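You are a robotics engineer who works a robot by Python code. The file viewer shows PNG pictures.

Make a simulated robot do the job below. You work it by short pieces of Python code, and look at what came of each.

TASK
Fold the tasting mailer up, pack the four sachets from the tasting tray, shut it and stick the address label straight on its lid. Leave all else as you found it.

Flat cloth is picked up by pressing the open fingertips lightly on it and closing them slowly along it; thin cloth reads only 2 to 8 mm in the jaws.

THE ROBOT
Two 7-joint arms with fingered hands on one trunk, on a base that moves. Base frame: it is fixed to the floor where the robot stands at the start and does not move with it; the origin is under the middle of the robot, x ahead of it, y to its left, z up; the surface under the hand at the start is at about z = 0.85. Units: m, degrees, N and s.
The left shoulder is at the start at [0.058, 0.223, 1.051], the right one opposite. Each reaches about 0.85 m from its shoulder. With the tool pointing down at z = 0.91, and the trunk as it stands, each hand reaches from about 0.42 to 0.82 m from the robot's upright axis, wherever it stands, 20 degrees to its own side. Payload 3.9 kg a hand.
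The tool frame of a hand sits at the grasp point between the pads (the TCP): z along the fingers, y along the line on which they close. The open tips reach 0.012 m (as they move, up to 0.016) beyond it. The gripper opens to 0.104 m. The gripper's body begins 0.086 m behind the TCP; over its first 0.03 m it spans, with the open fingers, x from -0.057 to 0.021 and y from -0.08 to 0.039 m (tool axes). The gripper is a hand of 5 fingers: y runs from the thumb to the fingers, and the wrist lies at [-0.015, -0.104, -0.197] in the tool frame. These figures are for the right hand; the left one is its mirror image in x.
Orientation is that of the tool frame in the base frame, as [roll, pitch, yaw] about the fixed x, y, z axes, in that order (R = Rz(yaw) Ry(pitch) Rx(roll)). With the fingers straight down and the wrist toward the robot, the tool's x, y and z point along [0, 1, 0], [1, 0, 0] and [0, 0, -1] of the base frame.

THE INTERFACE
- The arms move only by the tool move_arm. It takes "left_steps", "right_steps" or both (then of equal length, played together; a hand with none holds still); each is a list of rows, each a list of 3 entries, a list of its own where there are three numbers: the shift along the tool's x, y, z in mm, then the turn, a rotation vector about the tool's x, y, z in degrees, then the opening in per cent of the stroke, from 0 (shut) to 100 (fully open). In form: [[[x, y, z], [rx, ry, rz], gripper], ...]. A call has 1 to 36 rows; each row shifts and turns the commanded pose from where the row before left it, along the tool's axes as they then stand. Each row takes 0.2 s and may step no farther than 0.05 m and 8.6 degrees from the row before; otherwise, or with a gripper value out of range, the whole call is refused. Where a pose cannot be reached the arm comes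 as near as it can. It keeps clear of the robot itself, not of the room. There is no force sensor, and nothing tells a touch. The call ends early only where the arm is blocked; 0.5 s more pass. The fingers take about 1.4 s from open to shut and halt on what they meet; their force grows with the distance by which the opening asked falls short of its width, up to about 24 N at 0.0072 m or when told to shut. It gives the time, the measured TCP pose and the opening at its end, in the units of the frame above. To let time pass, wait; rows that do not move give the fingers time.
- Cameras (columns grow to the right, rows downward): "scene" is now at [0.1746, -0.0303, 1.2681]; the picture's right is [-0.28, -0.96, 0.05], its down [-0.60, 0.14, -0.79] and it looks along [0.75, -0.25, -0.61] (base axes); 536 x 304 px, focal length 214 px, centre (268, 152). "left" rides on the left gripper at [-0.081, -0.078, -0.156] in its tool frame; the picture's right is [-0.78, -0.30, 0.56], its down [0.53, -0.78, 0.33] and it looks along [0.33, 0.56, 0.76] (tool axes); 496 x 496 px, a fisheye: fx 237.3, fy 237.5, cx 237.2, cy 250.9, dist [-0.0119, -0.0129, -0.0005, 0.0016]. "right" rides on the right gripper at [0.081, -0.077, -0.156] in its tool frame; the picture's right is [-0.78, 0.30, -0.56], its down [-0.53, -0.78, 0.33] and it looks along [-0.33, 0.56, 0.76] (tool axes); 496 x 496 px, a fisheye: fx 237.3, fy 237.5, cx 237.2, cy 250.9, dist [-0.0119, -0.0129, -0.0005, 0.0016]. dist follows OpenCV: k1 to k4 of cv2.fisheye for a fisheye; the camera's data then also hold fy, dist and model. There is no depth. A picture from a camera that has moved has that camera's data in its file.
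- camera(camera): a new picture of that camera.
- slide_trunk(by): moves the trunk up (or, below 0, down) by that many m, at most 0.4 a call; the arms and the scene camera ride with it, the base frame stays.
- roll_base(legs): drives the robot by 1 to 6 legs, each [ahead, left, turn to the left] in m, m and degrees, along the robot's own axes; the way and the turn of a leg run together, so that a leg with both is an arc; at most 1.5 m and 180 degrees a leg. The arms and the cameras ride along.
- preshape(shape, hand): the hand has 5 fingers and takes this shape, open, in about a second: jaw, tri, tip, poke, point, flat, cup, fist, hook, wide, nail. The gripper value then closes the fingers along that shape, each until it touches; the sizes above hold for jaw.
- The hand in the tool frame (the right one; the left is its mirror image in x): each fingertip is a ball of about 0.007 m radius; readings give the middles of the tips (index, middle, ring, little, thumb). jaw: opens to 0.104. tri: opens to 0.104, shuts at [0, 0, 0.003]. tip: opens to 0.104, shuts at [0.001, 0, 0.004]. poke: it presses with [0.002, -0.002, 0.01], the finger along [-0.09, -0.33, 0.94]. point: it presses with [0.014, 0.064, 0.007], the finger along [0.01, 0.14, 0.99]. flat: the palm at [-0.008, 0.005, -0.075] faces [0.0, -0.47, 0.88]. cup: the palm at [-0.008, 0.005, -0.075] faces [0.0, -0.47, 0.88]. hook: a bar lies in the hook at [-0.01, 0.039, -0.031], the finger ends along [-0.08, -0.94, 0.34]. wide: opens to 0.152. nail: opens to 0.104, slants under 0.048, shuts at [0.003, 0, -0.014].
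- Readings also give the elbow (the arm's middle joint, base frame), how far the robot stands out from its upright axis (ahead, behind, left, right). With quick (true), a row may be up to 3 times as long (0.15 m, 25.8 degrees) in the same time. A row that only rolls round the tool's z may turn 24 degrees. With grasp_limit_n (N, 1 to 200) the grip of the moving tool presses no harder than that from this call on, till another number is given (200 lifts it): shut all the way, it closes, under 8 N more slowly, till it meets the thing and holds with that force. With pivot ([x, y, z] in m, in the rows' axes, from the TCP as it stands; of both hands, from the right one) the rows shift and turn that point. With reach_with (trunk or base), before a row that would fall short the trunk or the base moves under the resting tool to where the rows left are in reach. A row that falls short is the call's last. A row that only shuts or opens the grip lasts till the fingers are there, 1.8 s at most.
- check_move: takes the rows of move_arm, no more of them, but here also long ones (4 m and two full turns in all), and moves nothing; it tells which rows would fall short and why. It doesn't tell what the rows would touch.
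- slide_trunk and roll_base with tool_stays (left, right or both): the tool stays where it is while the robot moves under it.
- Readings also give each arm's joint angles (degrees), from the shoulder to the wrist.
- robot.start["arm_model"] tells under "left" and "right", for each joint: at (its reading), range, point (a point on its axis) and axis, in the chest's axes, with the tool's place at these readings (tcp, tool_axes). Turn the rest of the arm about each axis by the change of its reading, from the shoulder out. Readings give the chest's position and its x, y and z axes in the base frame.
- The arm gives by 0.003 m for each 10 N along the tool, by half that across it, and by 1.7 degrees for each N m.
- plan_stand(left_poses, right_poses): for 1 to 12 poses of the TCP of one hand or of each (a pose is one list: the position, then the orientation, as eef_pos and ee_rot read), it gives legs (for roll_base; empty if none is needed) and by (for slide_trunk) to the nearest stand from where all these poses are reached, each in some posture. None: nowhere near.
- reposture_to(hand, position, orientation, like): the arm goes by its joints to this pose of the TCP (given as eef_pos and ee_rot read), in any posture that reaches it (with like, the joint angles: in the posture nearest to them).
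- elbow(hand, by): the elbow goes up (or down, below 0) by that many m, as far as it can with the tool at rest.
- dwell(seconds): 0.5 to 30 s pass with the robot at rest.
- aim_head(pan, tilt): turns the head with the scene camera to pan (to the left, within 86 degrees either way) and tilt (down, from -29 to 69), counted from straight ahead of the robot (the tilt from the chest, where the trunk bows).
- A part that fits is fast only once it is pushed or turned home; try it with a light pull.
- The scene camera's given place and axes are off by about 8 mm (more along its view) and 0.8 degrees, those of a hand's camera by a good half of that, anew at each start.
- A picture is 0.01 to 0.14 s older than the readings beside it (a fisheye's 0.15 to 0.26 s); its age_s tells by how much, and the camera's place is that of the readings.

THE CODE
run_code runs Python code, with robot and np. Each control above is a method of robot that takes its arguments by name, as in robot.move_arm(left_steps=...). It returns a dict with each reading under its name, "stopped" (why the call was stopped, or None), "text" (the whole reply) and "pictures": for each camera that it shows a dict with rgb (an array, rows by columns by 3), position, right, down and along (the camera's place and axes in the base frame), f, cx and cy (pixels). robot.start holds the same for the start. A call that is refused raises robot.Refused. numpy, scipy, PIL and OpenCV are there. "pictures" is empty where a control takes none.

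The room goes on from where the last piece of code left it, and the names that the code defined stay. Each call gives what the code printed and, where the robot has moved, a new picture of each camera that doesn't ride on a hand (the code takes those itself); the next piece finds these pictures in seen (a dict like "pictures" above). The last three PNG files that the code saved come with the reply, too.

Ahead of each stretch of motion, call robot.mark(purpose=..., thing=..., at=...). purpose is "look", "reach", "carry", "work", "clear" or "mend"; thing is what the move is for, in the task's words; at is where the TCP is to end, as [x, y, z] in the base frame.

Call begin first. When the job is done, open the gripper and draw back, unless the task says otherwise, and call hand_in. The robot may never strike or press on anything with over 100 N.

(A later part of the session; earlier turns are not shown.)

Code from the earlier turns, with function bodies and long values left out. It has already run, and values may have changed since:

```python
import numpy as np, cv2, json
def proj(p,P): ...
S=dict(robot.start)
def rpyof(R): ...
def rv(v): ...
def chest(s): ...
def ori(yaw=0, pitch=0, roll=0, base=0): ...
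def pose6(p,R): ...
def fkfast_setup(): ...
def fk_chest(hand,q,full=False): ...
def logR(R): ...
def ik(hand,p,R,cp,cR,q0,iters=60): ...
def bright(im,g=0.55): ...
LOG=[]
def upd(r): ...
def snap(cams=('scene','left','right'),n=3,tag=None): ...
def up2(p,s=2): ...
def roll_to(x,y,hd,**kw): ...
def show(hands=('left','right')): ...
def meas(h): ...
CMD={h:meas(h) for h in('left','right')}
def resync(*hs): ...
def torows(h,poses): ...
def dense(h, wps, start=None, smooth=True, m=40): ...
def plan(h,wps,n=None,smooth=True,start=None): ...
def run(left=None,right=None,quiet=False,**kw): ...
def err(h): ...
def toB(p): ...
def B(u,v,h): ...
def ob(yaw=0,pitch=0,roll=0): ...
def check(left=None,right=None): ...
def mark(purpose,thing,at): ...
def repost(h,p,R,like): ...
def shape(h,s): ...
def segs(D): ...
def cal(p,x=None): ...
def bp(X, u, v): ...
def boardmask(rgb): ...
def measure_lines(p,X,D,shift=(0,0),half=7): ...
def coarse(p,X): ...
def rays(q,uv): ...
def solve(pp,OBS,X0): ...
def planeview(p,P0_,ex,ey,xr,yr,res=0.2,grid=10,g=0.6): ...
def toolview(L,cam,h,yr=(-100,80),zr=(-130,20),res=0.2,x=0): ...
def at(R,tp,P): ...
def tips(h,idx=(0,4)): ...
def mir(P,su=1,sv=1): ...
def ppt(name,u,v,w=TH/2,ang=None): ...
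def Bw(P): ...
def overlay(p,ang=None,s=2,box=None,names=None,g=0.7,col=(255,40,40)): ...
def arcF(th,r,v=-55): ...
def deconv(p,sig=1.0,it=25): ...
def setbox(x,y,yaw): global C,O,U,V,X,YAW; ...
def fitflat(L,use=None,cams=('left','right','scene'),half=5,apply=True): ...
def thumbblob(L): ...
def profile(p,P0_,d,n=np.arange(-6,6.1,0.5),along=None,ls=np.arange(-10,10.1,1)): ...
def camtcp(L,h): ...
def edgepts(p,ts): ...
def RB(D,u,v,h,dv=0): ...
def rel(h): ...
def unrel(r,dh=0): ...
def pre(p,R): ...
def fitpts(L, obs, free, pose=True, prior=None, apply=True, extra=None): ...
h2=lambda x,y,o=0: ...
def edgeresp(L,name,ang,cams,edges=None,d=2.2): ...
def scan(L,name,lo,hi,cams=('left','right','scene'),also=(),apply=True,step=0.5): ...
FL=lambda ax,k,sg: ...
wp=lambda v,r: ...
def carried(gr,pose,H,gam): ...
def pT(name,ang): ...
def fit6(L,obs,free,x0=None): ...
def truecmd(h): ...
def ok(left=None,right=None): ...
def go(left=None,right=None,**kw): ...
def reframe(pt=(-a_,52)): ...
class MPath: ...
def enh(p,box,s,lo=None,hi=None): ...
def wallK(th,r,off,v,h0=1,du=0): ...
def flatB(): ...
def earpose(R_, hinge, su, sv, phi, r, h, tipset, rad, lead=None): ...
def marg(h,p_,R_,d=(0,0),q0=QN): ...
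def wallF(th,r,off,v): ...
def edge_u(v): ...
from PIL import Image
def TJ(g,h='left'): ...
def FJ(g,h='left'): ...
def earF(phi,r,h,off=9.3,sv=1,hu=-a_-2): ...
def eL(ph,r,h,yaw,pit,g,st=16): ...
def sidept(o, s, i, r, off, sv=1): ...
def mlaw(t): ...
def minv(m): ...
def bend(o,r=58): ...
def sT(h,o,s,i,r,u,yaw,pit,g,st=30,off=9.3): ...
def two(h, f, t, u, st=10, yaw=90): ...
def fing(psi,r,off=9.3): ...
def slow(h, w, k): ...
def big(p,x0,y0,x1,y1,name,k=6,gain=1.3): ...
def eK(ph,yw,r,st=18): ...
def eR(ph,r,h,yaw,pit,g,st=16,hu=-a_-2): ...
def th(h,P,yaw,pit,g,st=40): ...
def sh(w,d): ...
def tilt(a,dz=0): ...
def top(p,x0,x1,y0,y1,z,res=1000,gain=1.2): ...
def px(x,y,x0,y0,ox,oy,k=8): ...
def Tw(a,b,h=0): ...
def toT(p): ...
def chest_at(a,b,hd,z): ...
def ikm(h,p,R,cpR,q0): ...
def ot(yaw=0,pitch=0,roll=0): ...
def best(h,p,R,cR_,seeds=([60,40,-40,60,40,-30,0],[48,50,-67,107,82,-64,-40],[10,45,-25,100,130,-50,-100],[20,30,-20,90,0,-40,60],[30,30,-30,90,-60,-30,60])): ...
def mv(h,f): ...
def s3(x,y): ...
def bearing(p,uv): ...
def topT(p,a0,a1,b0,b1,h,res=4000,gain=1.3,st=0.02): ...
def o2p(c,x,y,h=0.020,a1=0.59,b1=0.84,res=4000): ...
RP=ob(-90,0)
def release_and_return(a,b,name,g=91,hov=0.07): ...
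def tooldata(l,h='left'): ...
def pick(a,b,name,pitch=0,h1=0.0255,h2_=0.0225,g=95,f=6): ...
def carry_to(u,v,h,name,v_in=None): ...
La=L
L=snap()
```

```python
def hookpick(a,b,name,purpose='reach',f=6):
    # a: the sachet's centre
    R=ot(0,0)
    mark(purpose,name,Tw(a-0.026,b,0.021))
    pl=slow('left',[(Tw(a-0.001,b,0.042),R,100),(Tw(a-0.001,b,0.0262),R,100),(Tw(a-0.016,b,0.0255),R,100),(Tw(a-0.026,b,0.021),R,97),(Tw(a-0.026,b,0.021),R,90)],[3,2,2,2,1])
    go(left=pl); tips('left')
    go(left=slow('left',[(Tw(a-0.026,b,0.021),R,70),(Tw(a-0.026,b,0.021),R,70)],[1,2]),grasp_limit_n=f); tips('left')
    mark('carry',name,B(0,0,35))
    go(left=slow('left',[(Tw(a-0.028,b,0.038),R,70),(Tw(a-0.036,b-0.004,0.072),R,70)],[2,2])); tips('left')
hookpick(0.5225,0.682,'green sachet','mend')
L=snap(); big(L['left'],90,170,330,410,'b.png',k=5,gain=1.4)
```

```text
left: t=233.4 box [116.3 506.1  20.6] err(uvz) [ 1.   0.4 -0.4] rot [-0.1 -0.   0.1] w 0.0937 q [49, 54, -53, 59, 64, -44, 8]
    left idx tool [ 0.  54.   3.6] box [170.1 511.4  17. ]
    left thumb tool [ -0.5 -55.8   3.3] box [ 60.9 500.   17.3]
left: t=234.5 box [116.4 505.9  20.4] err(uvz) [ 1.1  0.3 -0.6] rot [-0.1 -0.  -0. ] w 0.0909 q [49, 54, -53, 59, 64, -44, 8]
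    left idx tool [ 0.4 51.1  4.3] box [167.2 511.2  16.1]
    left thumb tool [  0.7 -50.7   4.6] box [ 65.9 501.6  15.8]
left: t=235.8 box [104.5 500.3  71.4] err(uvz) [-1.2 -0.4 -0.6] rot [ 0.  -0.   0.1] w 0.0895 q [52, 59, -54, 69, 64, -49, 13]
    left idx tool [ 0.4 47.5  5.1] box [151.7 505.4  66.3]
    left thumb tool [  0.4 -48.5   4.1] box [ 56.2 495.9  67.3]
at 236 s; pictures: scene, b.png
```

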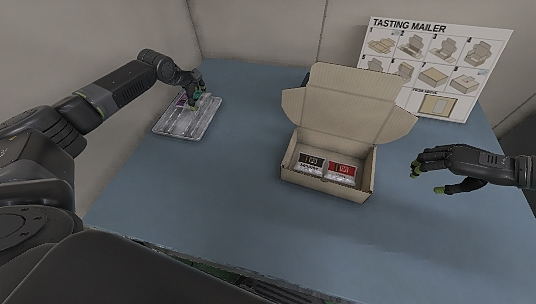

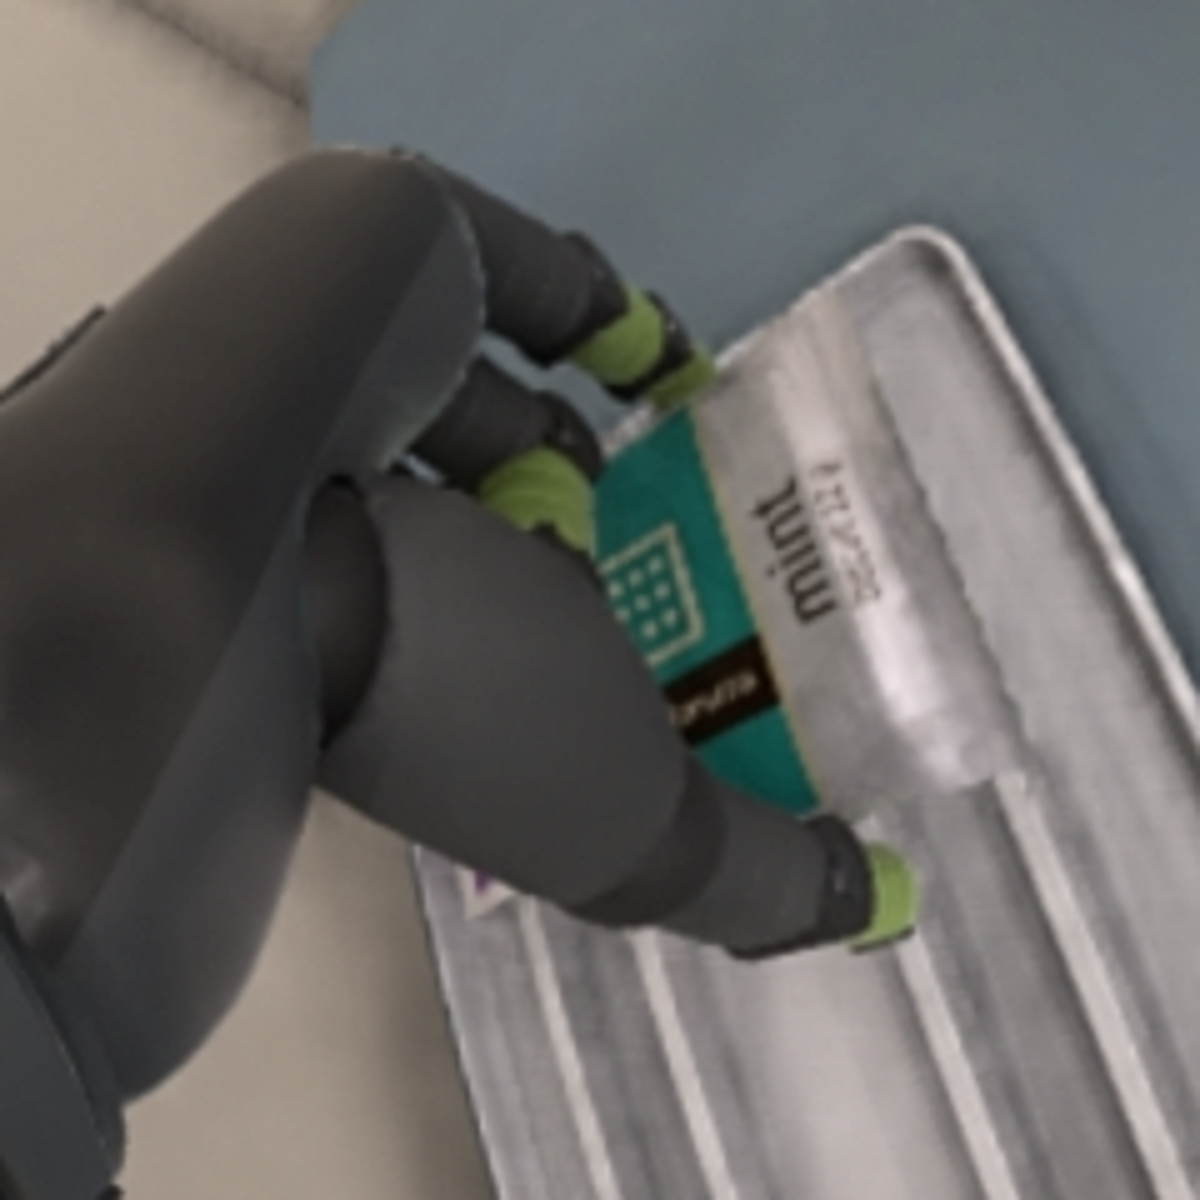

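```python
carry_to(1,-49,33,'green sachet'); tips('left')
La=snap()
release_and_return(0.522,0.762,'purple sachet',g=92)
L=snap()
Image.fromarray(topT(L['left'],0.42,0.60,0.66,0.85,0.0225)).save('t.png'); ov(La)
Image.fromarray(np.clip(L['scene']['rgb'][100:220,260:400]*1.3,0,255).astype(np.uint8)).resize((1120,960),Image.LANCZOS).save('s.png')
```

```text
left: t=241.0 box [  2.3 -49.3  34. ] err(uvz) [ 1.3 -0.3  1. ] rot [ 0.1 -0.1  0.2] w 0.0706 q [58, 13, -69, 73, 80, -62, -42]
    left idx tool [-0.2 44.7  3.9] box [  2.2 -94.   30. ]
    left thumb tool [  0.4 -43.6   2.5] box [ 2.6 -5.7 31.6]
left: t=247.1 box [129.6 584.5  68.5] err(uvz) [-0.7  1.1 -1.5] rot [-0.1 -0.   0.1] w 0.0959 q [60, 51, -51, 39, 77, -48, -16]
[0.121 0.697 0.303] [0.657, 0.321, 0.637, 0.591]
at 247 s; pictures: scene, t.png, a.png, s.png
```

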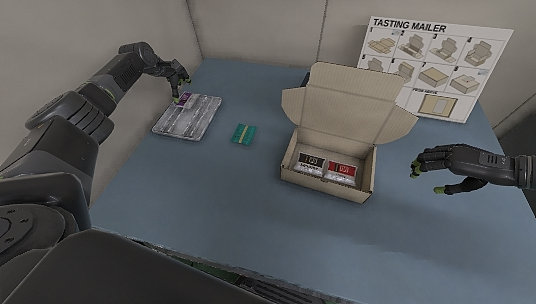

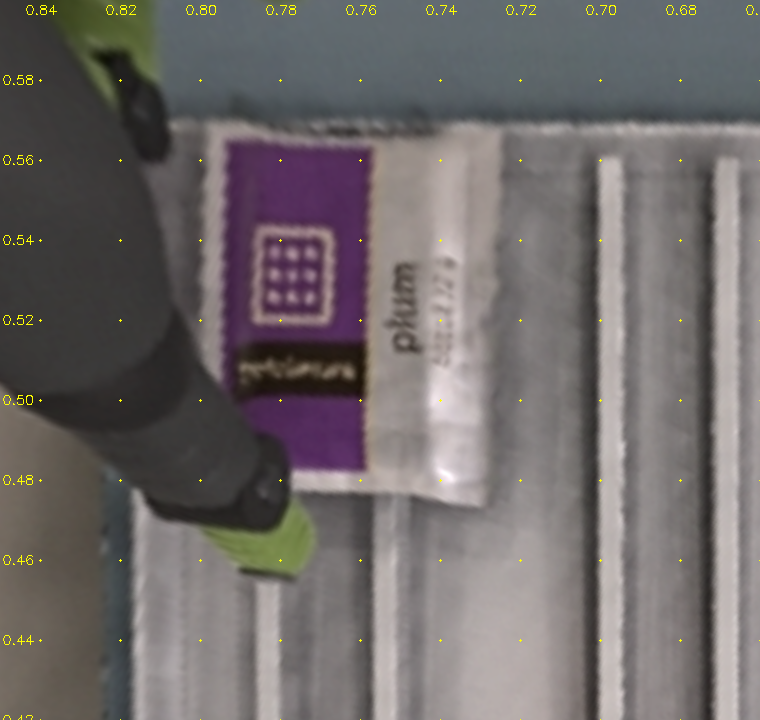

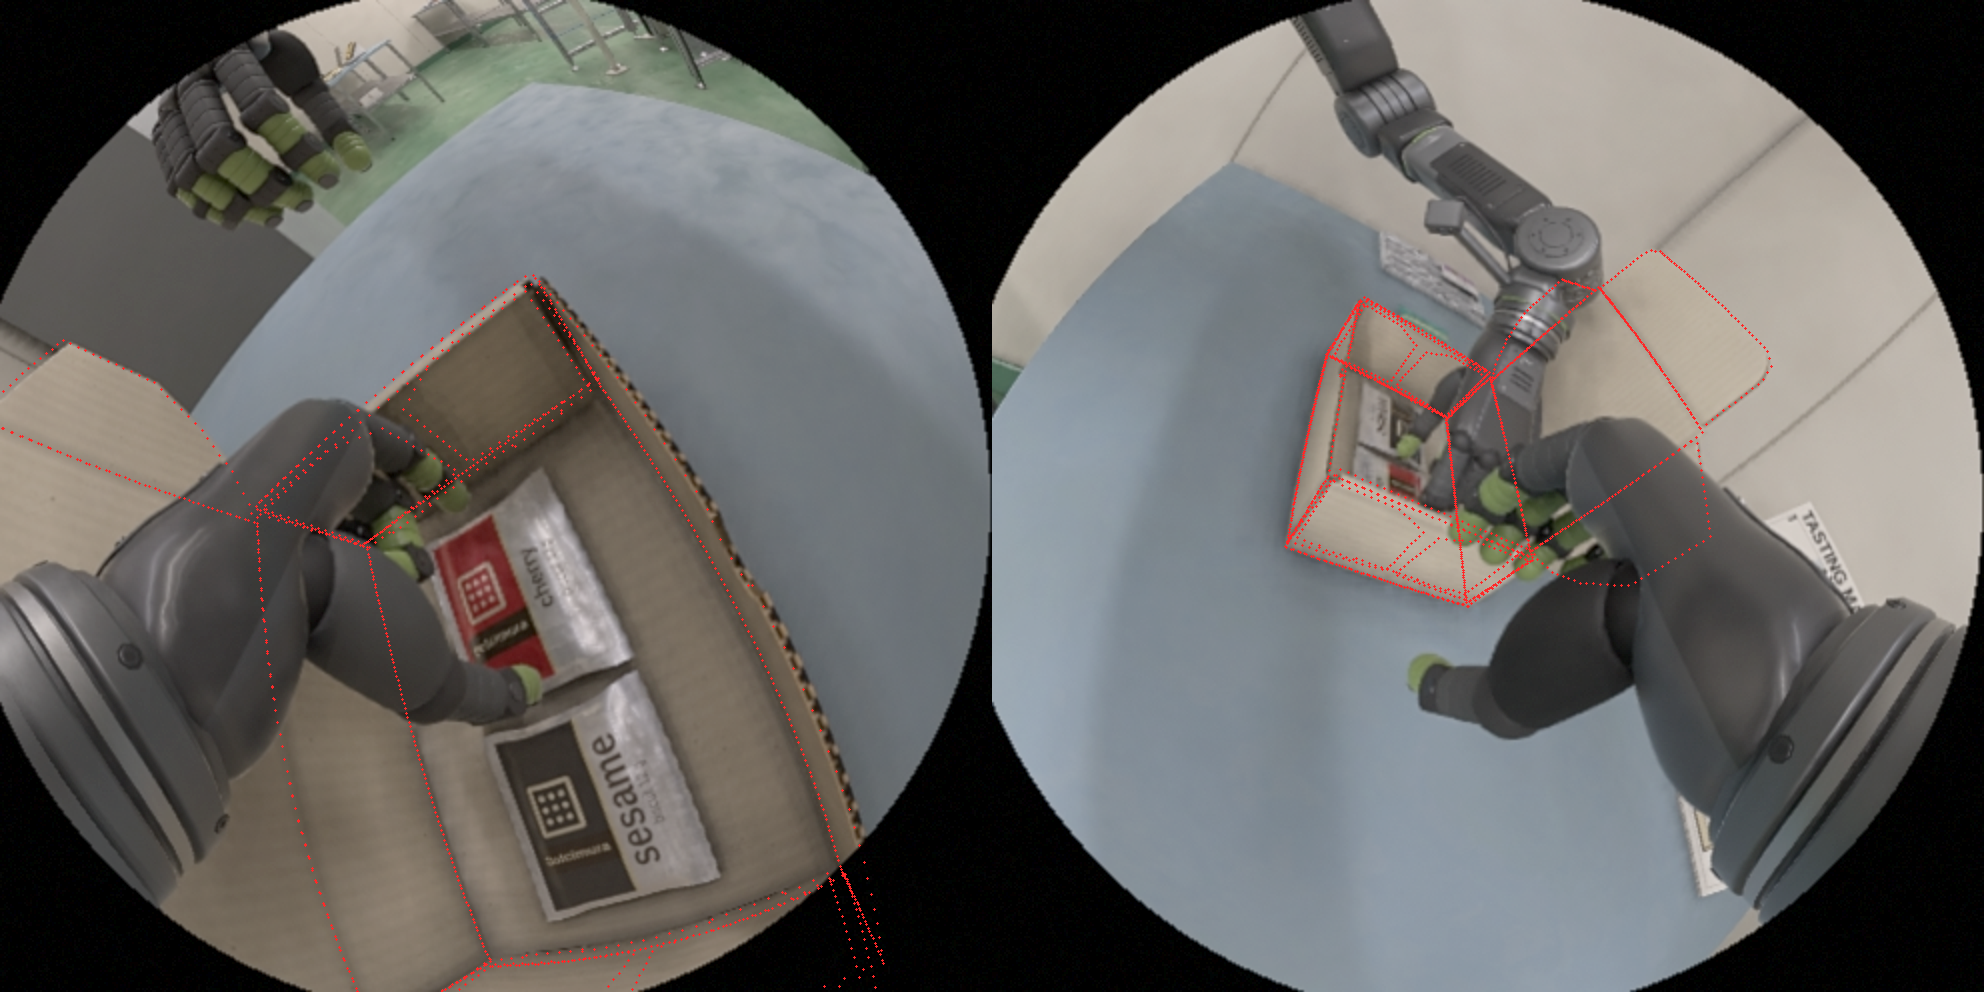

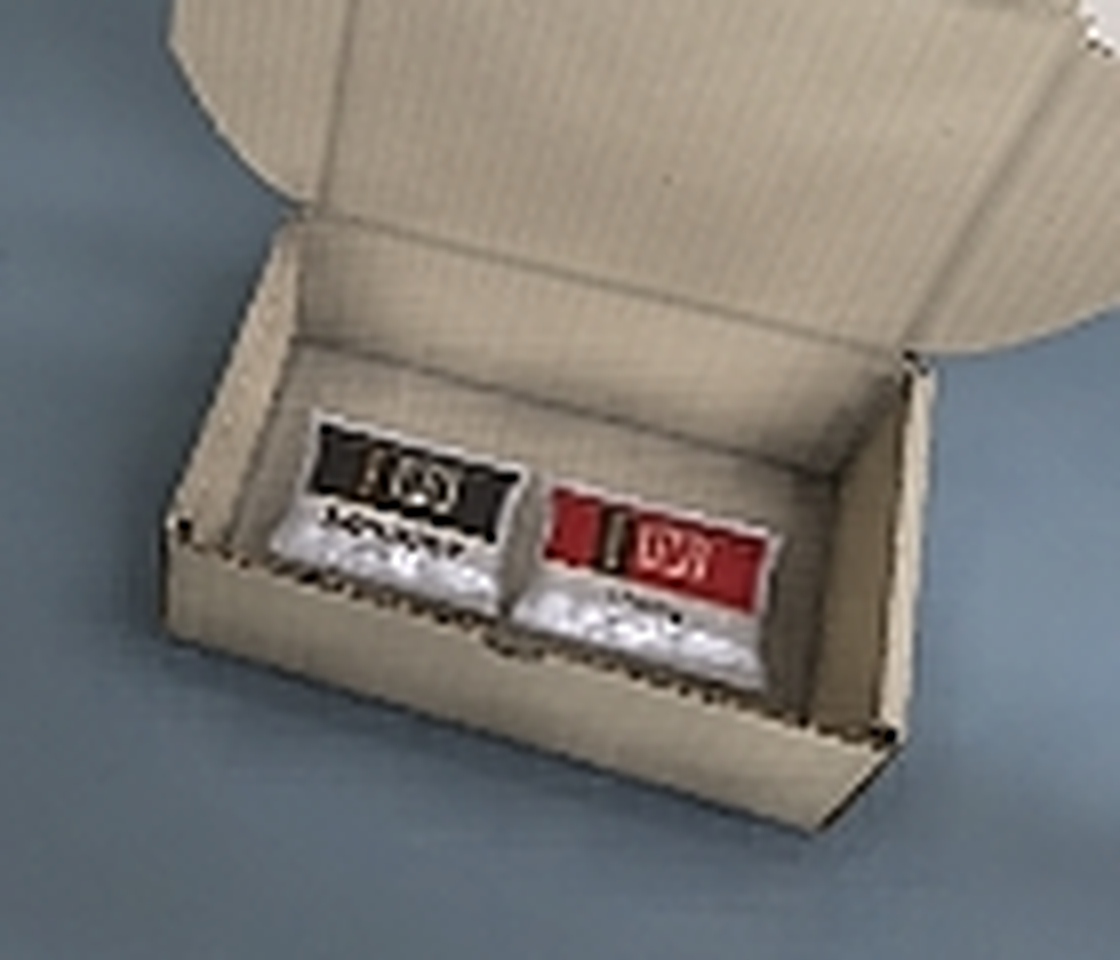

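```python
for i in range(len(LOG)-11,len(LOG)): s=LOG[i]['S']; print(i,s['time_s'],(toT(s['left_eef_pos'])*1000).round(0),s['left_gripper_width'],s['left_fingertips'][0],s['left_fingertips'][4])
def cr(p,x0,y0,w,h,k,g=1.3): return np.array(Image.fromarray(np.clip(p['rgb'][y0:y0+h,x0:x0+w]*g,0,255).astype(np.uint8)).resize((w*k,h*k),Image.LANCZOS))
idx={round(LOG[i]['S']['time_s']):i for i in range(len(LOG)-11,len(LOG))}; print(idx)
```

```text
60 196.0 [405. 678.  73.] 0.0974 [-0.0002, 0.0582, 0.0018] [-0.0002, -0.0591, 0.0011]
61 200.6 [400. 679.  74.] 0.0868 [-0.0002, 0.0482, 0.0049] [-0.0006, -0.0491, 0.0028]
62 205.9 [328. 143.  21.] 0.0864 [0.0001, 0.0468, 0.0045] [-0.0006, -0.0491, 0.0028]
63 211.6 [405. 766.  68.] 0.0956 [-0.0004, 0.0543, 0.0034] [0.0, -0.057, 0.0025]
64 215.5 [401. 767.  74.] 0.0858 [0.001, 0.0478, 0.005] [-0.0005, -0.0478, 0.0038]
65 220.1 [339. 239.  20.] 0.0857 [0.0005, 0.0458, 0.0042] [-0.0001, -0.0466, 0.0042]
66 225.7 [518. 677.  68.] 0.0968 [-0.0006, 0.0565, 0.0028] [-0.0004, -0.0572, 0.0017]
67 230.7 [510. 678.  74.] 0.0808 [-0.0004, 0.0416, 0.0042] [0.0007, -0.0471, 0.004]
68 235.8 [485. 678.  71.] 0.0895 [0.0004, 0.0475, 0.0051] [0.0004, -0.0485, 0.0041]
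69 241.0 [330. 141.  34.] 0.0706 [-0.0002, 0.0447, 0.0039] [0.0004, -0.0436, 0.0025]
70 247.1 [518. 759.  68.] 0.0959 [0.0001, 0.0546, 0.003] [0.0, -0.0571, 0.0016]
{196: 60, 201: 61, 206: 62, 212: 63, 216: 64, 220: 65, 226: 66, 231: 67, 236: 68, 241: 69, 247: 70}
at 247 s; pictures: none, as the robot has not moved
```

```python
row1=np.hstack([cr(LOG[i]['left'],190,215,130,160,5) for i in (61,64,68)])
row2=np.hstack([cr(LOG[i]['left'],190,215,130,160,5) for i in (62,65,69)])
Image.fromarray(np.vstack([row1,row2])).save('t.png')
ims=[]
for i in (61,64,68):
    l=LOG[i]; uv=np.array(proj(cal(l['right']),np.array(l['S']['left_eef_pos'])[None])).ravel()[:2].astype(int); ims.append(cr(l['right'],uv[0]-26,uv[1]-26,52,46,12,1.1))
ims2=[]
for i in (61,64,68):
    l=LOG[i]; uv=np.array(proj(cal(l['scene']),np.array(l['S']['left_eef_pos'])[None])).ravel()[:2].astype(int); ims2.append(cr(l['scene'],uv[0]-26,uv[1]-23,52,46,12,1.3))
Image.fromarray(np.vstack([np.hstack(ims),np.hstack(ims2)])).save('u.png')
```

```text
at 247 s; pictures: t.png, u.png
```

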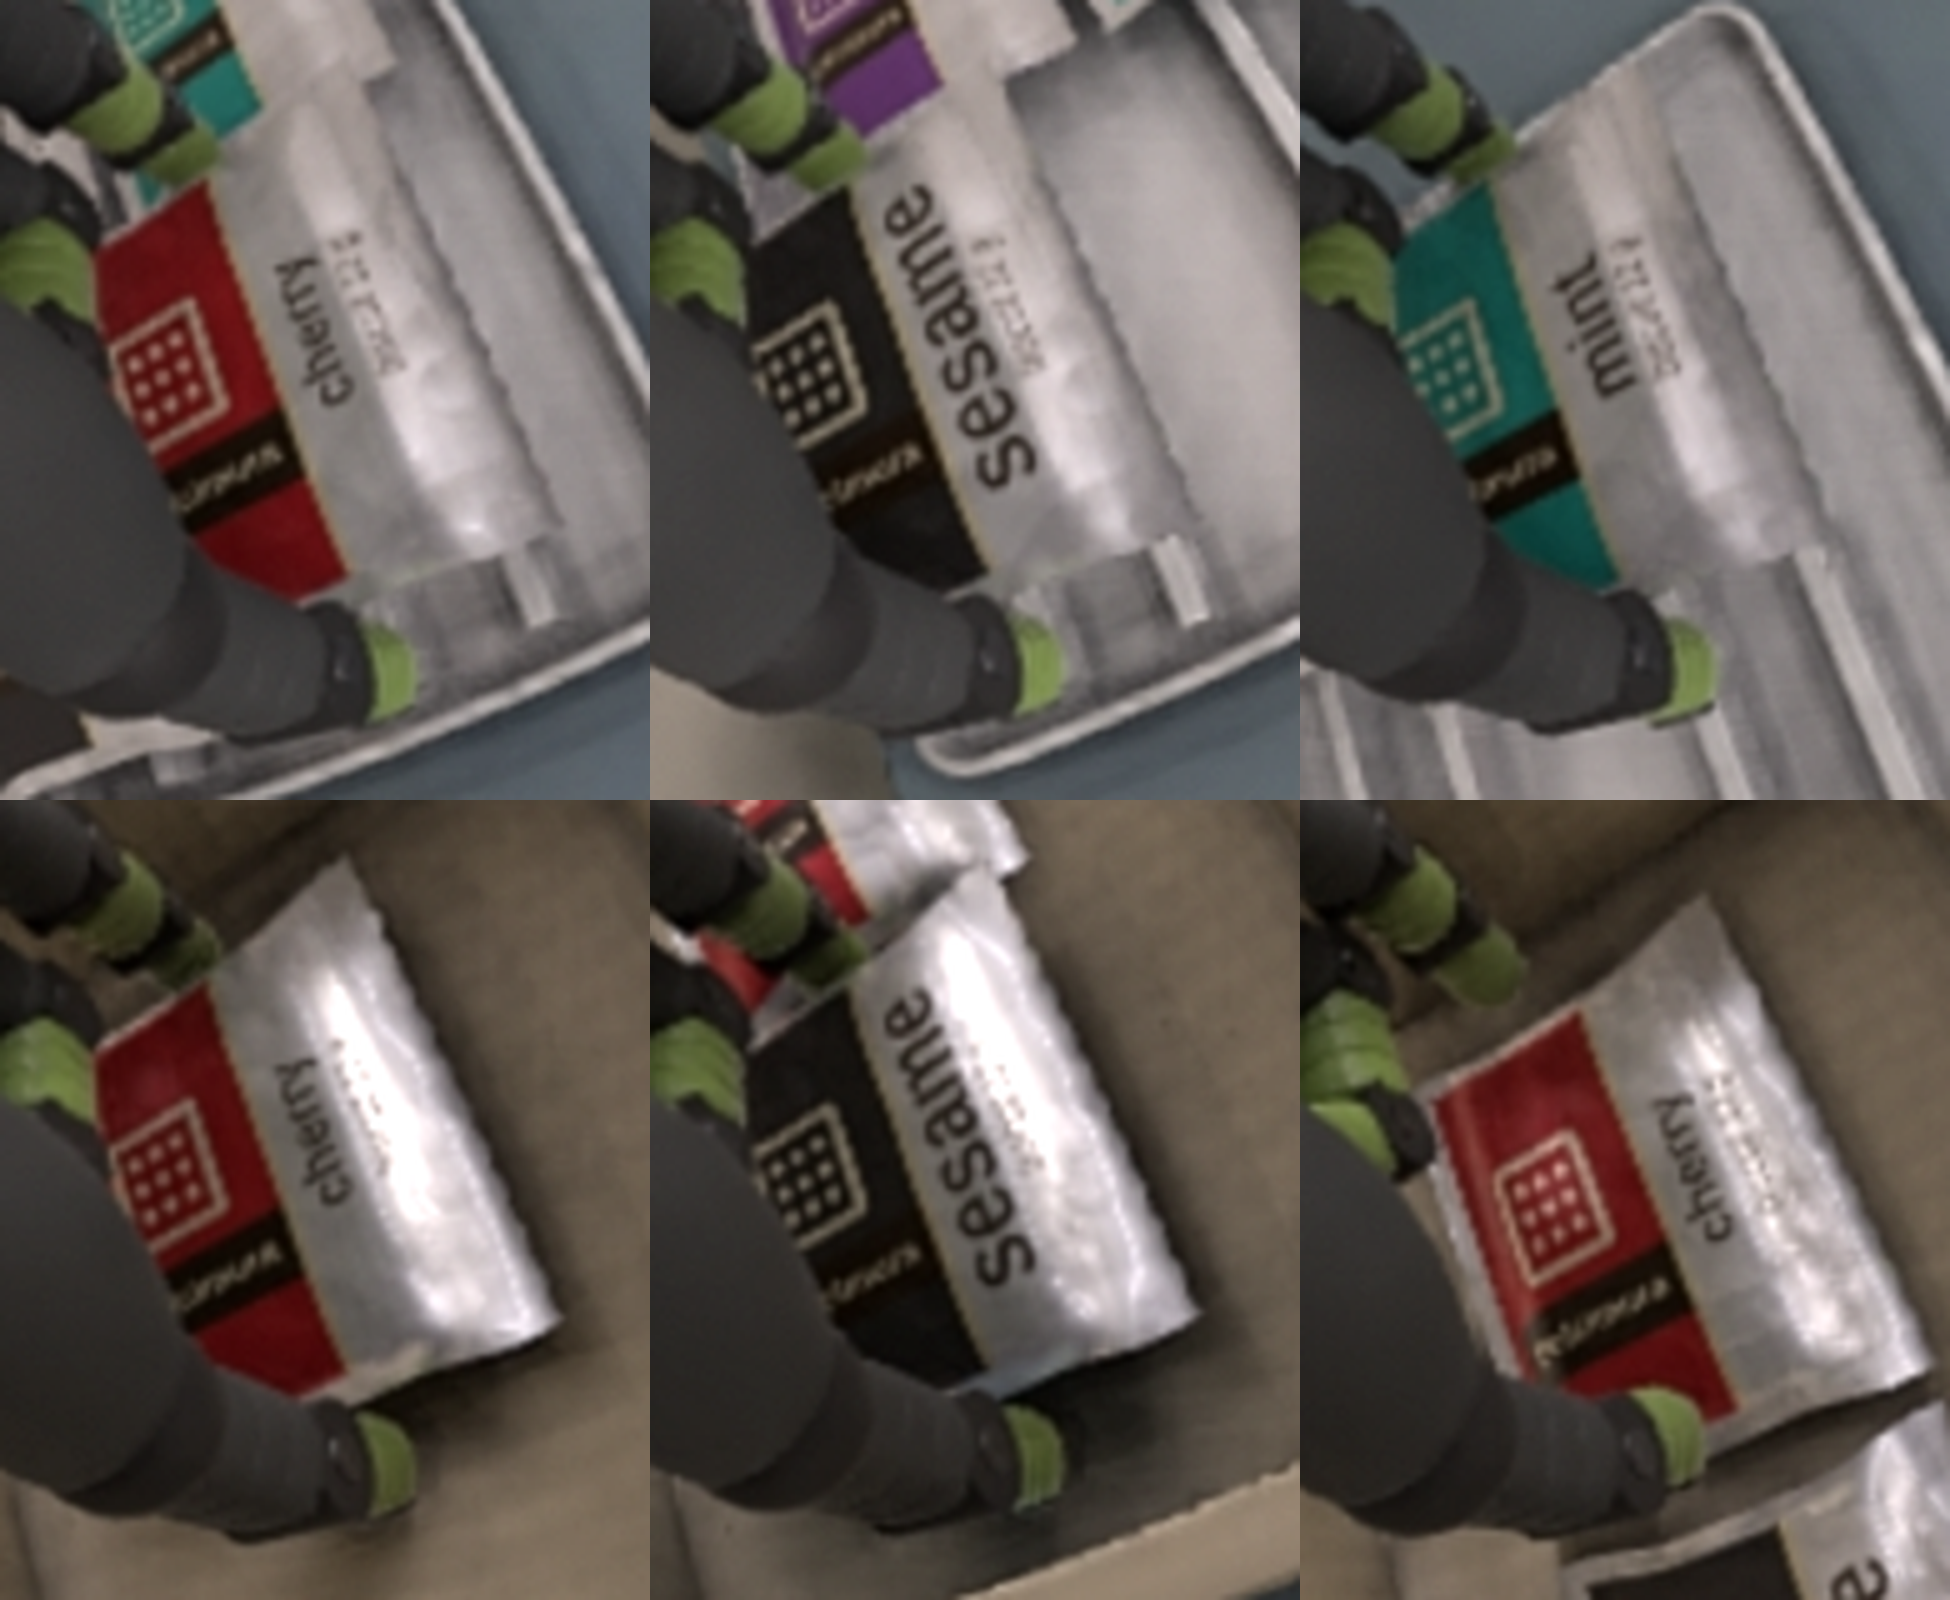

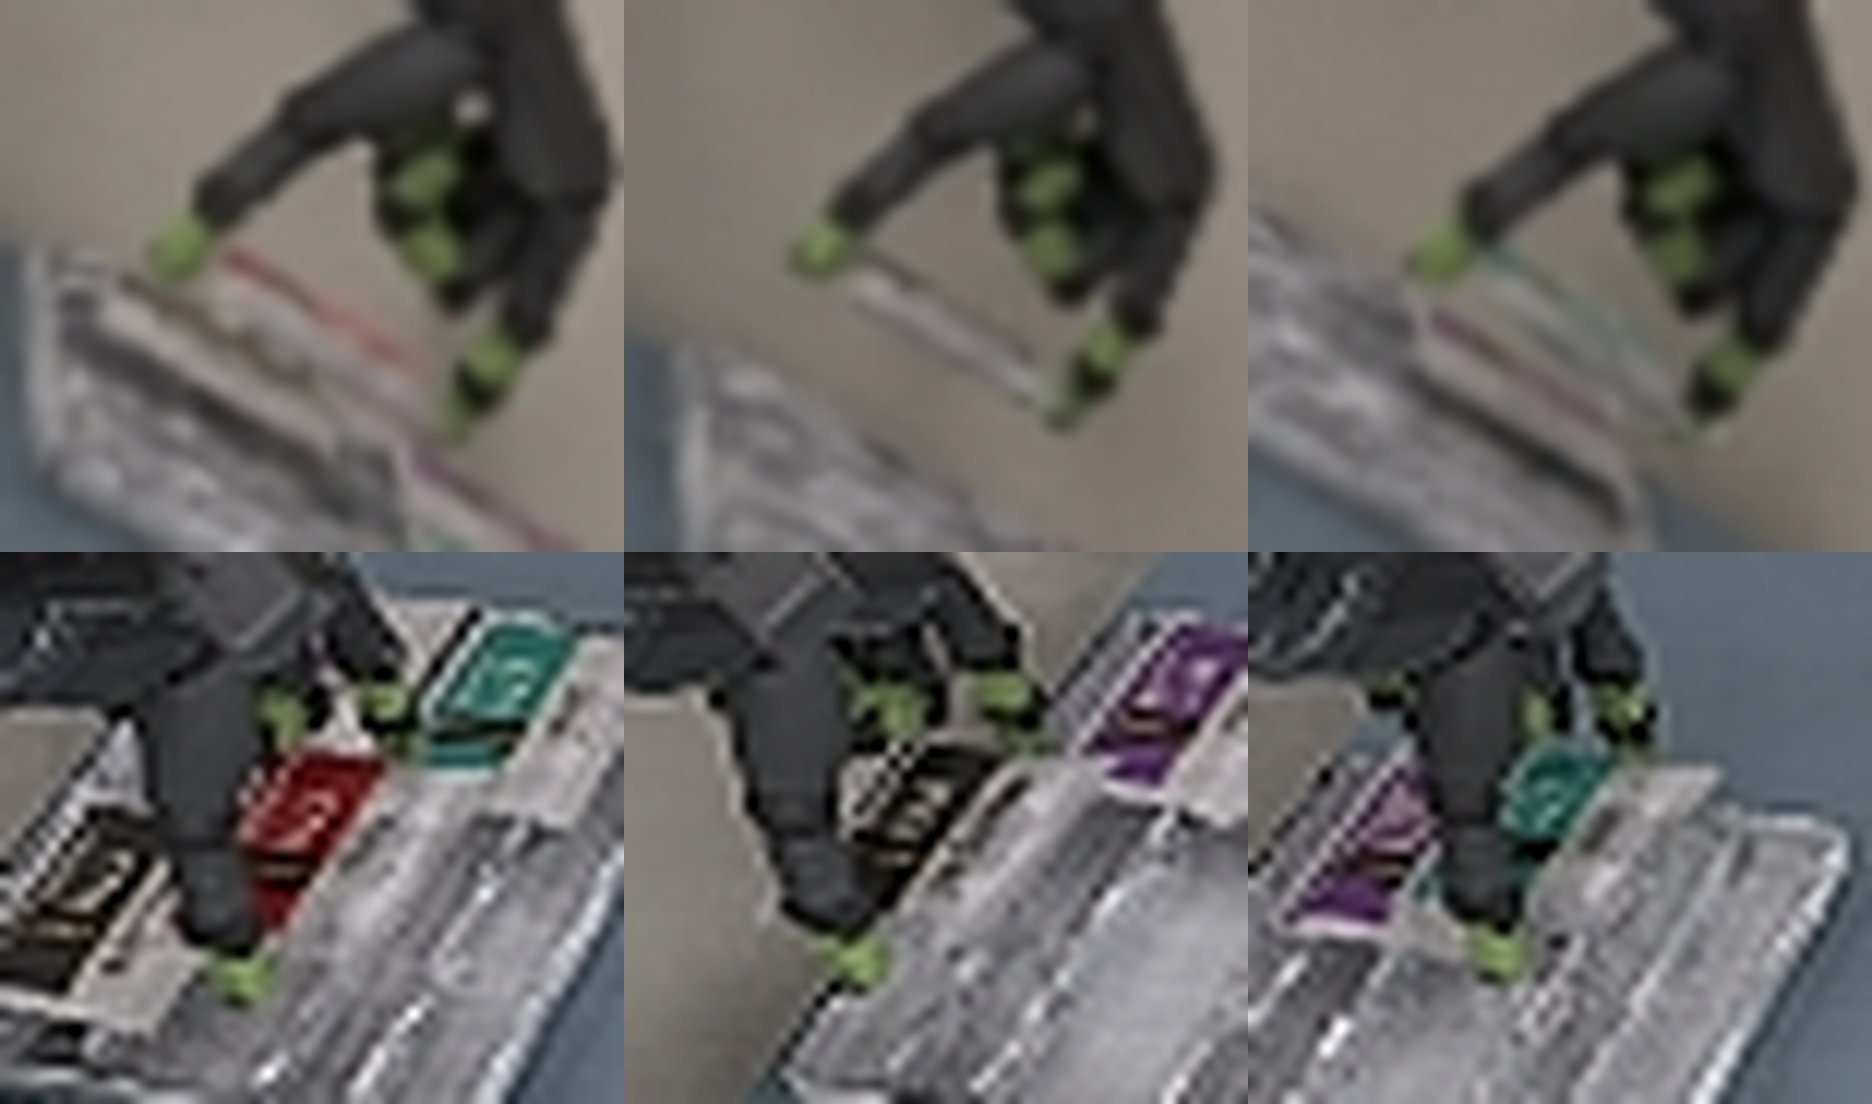

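```python
def tipd(h='left'): T=np.array(S[h+'_fingertips']); return round((T[0,1]-T[4,1])*1000,1)
R=ot(0,0); mark('reach','purple sachet',Tw(0.521,0.7625,0.027))
go(left=slow('left',[(Tw(0.5215,0.762,0.042),R,100),(Tw(0.5215,0.762,0.0278),R,100)],[2,2]))
P=CMD['left'][0]
go(left=slow('left',[(P,R,70),(P,R,70)],[1,3]),grasp_limit_n=8); print(tipd()); tips('left')
Lc=snap()
mark('carry','purple sachet',Tw(0.497,0.7695,0.0278))
go(left=slow('left',[(Tw(0.497,0.7695,0.0278),R,70)],[3])); print(tipd()); tips('left')
L=snap()
Image.fromarray(np.hstack([cr(l['left'],170,190,190,200,5) for l in (Lc,L)])).save('t.png')
Image.fromarray(topT(L['left'],0.38,0.60,0.66,0.85,0.0225)).save('u.png')
```

```text
left: t=248.3 box [132.8 587.8  27.2] err(uvz) [ 0.4  0.2 -0.6] rot [-0.1 -0.   0.1] w 0.1 q [60, 45, -48, 26, 79, -45, -26]
left: t=249.8 box [132.7 587.5  27.5] err(uvz) [ 0.3 -0.2 -0.3] rot [-0.1  0.1  0.1] w 0.0946 q [60, 45, -48, 26, 79, -45, -25]
98.9
    left idx tool [-0.3 47.7  4.7] box [180.2 591.9  22.7]
    left thumb tool [ -0.3 -51.2   3.6] box [ 81.7 582.1  24. ]
left: t=250.9 box [107.6 592.2  27.2] err(uvz) [ 0.3 -0.5 -0.6] rot [-0.1  0.1  0.1] w 0.0937 q [53, 52, -48, 40, 79, -44, -18]
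95.5
    left idx tool [ 0.6 46.1  5.9] box [153.4 597.4  21.2]
    left thumb tool [ -0.5 -49.4   3.7] box [ 58.5 586.8  23.6]
at 251 s; pictures: scene, t.png, u.png
```

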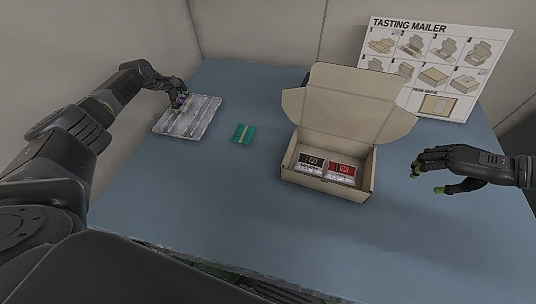

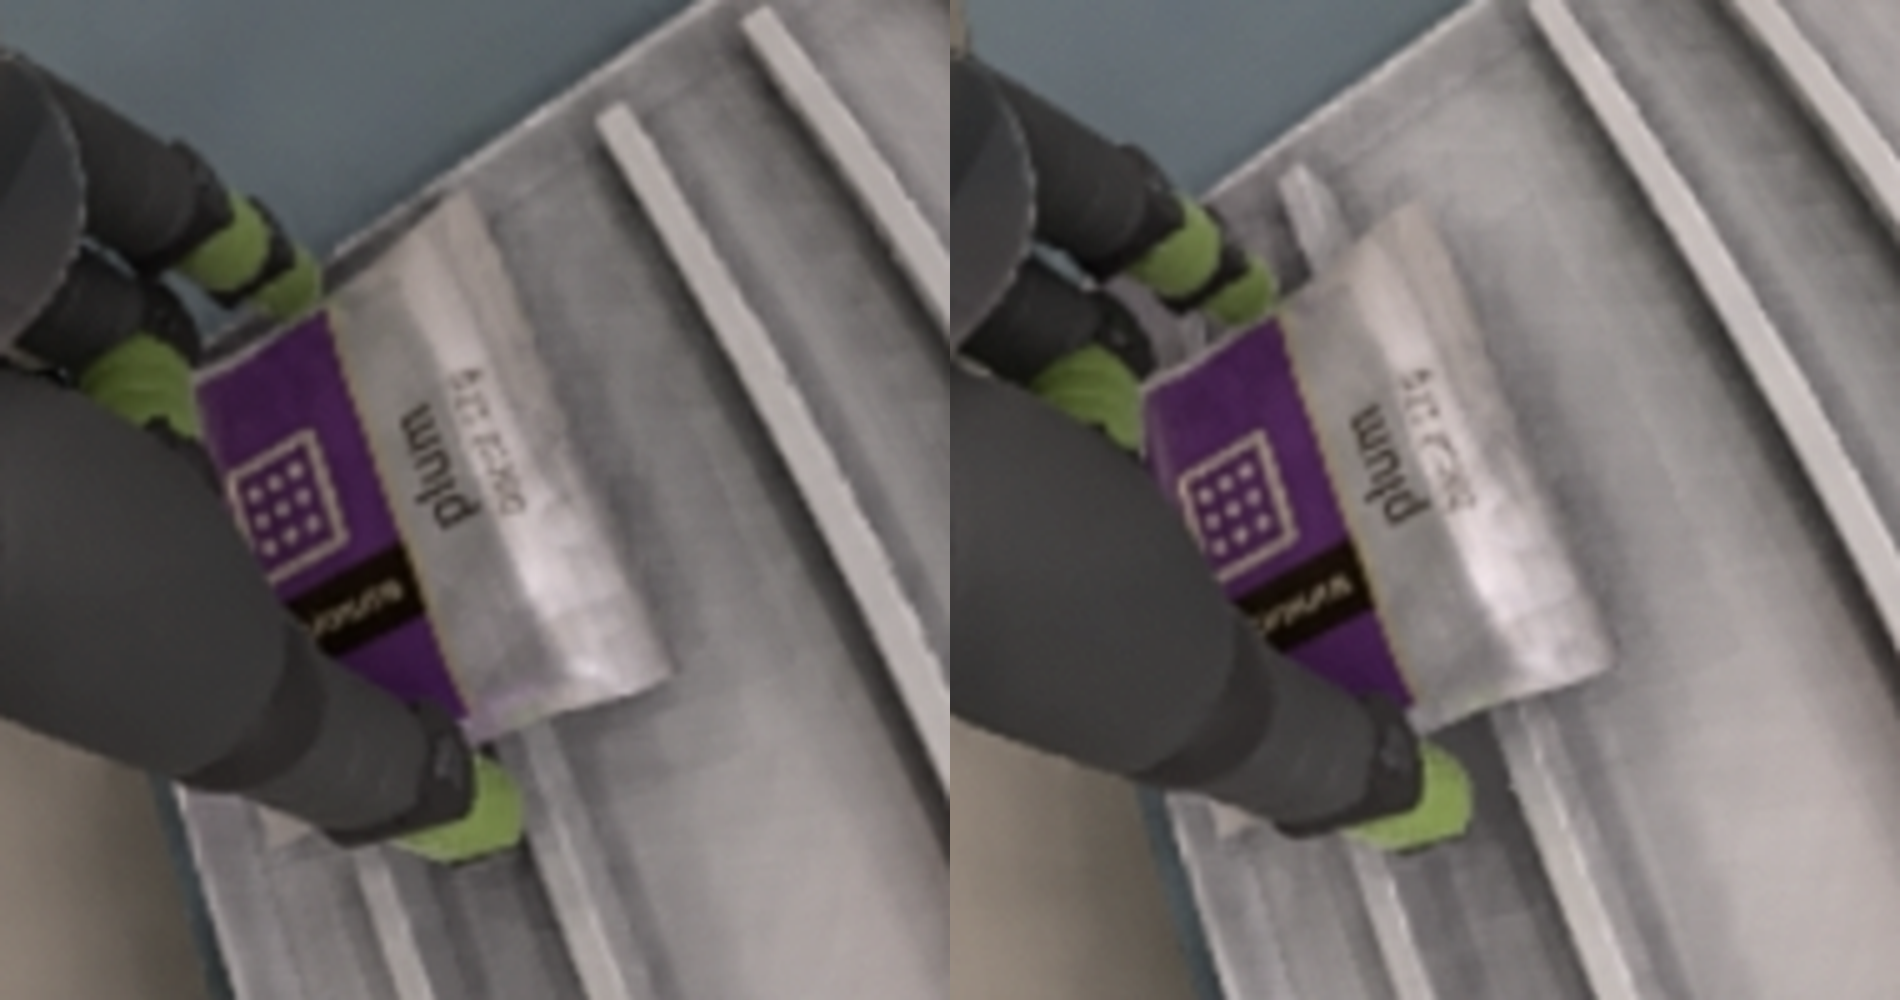

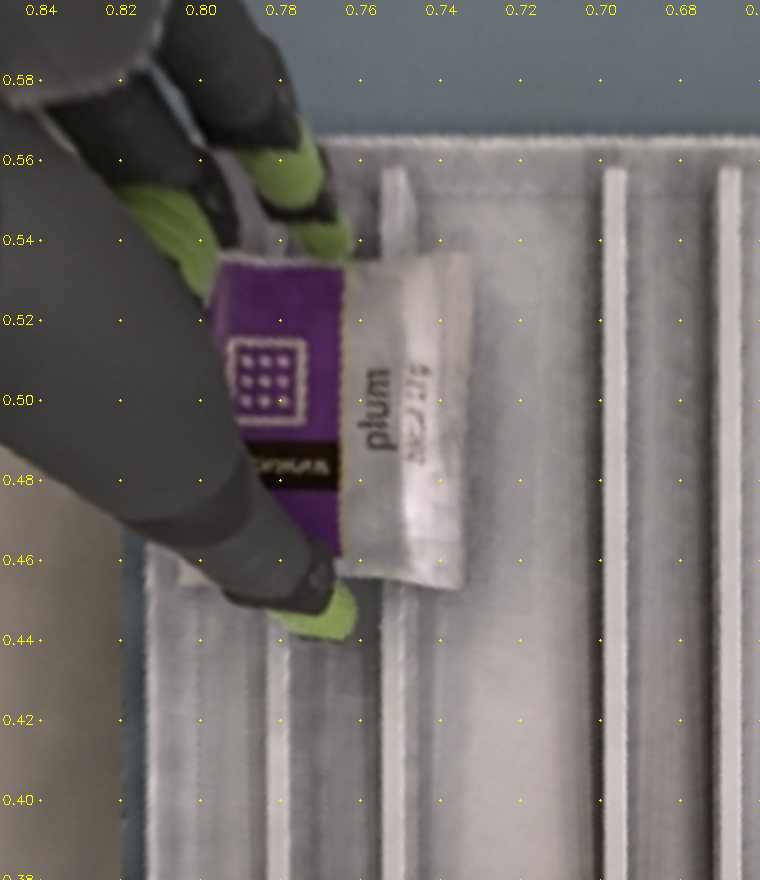

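```python
mark('carry','purple sachet',B(0,-49,36))
go(left=slow('left',[(Tw(0.495,0.769,0.040),R,64),(Tw(0.485,0.764,0.058),R,64)],[2,2]),grasp_limit_n=8); print(tipd()); tips('left')
L2=snap()
Image.fromarray(np.hstack([cr(l['left'],170,190,190,200,5) for l in (L,L2)])).save('t.png')
l=L2; uv=np.array(proj(cal(l['right']),np.array(l['S']['left_eef_pos'])[None])).ravel()[:2].astype(int); Image.fromarray(cr(l['right'],uv[0]-26,uv[1]-26,52,46,14,1.1)).save('u.png')
```

```text
left: t=252.3 box [ 95.  588.4  57.6] err(uvz) [-0.8  2.2 -0.4] rot [-0.1  0.1  0.2] w 0.0932 q [51, 58, -48, 51, 76, -47, -10]
94.1
    left idx tool [ 0.2 44.7  6.9] box [139.5 593.   50.6]
    left thumb tool [ -0.5 -49.4   3.7] box [ 45.9 582.9  54. ]
at 252 s; pictures: scene, t.png, u.png
```

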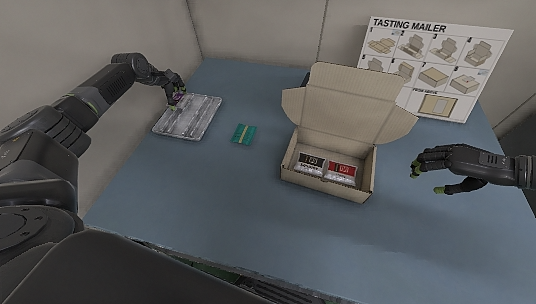

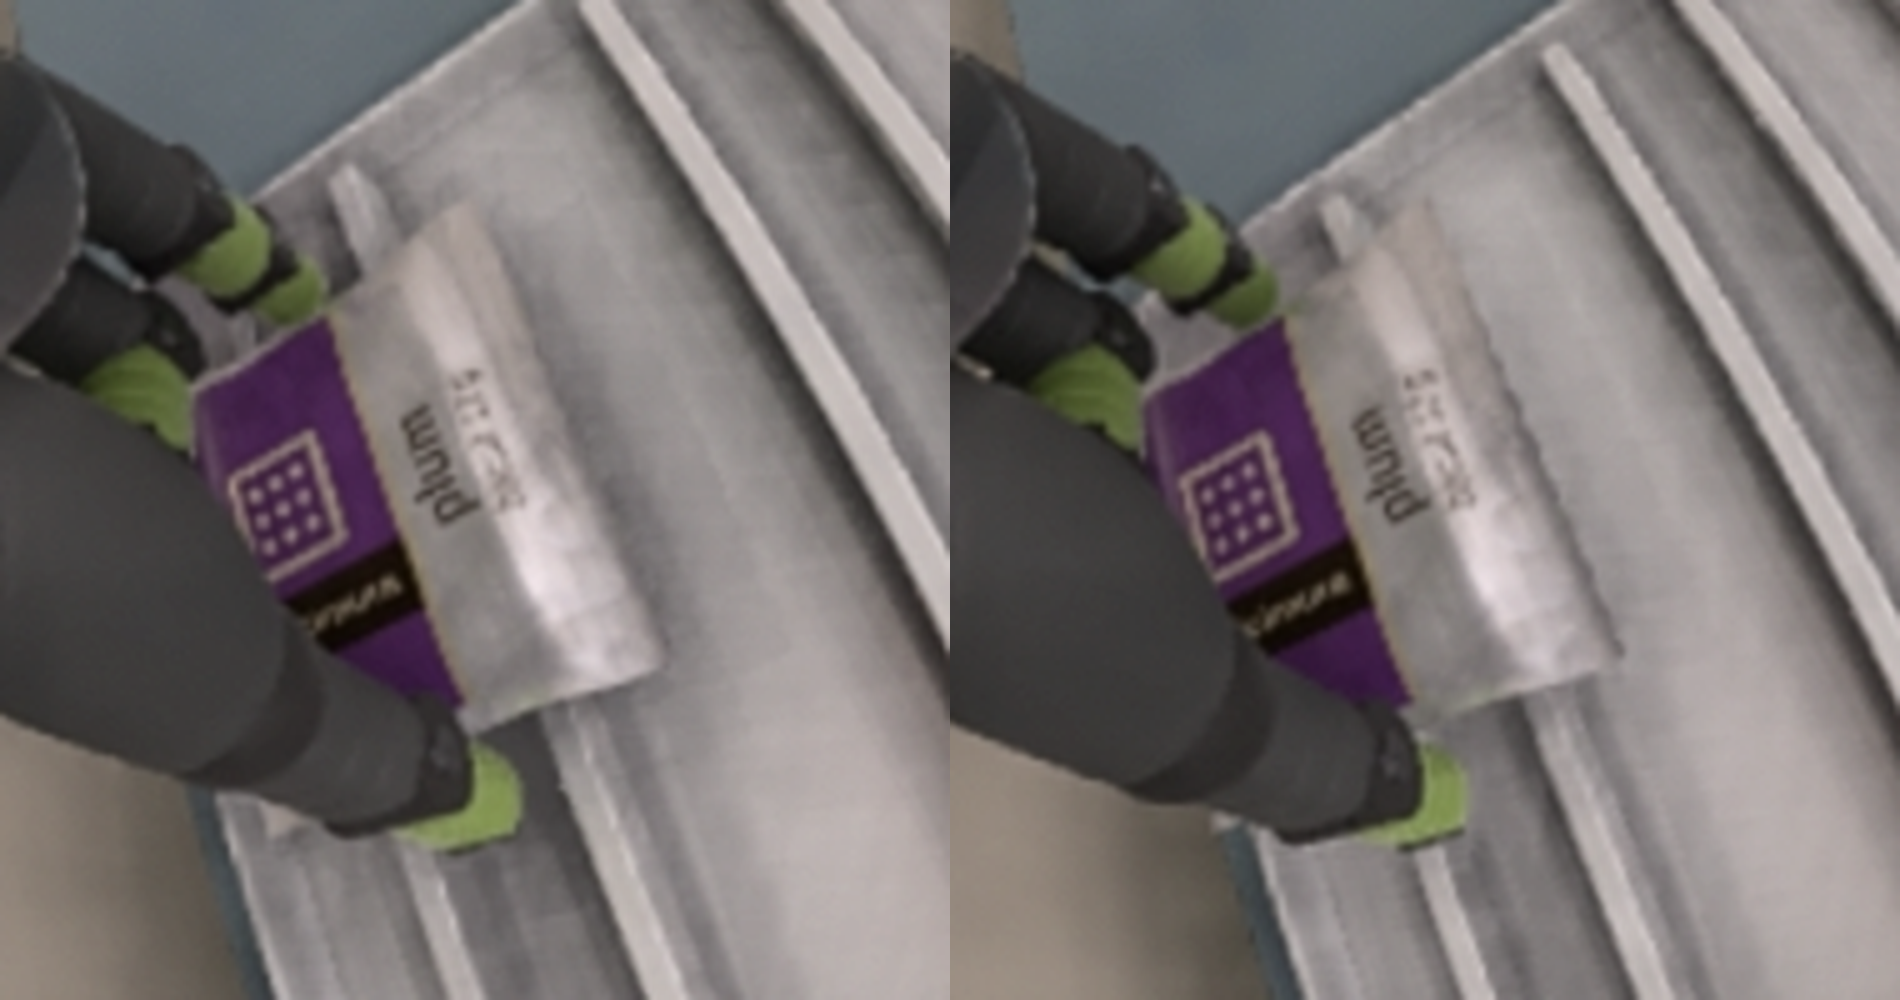

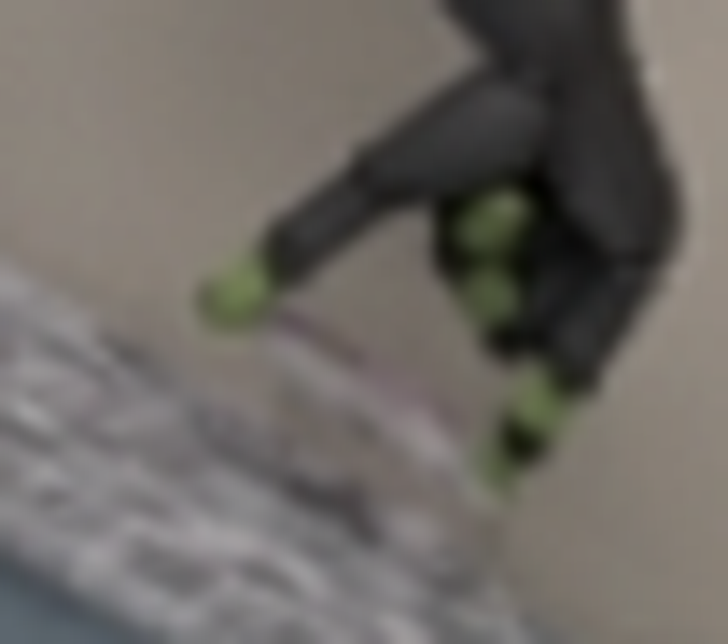

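```python
pl=plan('left',[(Tw(0.42,0.62,0.070),ot(-20,0),64,42),(Tw(0.365,0.47,0.105),ot(-50,0),64,42),(B(0,150,122),ob(-74,0),64,42),(B(1,-30,115),RP,64,42),(B(1,-49,75),RP,64,35),(B(1,-49,46),RP,64,30),(B(1,-49,32),RP,64,10)])
mark('carry','purple sachet',pl[-1][0]); go(left=pl); print(tipd())
L=snap(); ov(L)
Image.fromarray(topT(LOG[-2]['scene'],0.34,0.56,0.40,0.62,0.007)).save('u.png')
```

```text
left: t=257.3 box [  1.  -49.8  32.5] err(uvz) [-0.  -0.8  0.5] rot [-0.2 -0.   0.2] w 0.0953 q [57, 13, -69, 73, 79, -62, -42]
94.2
at 257 s; pictures: scene, a.png, u.png
```

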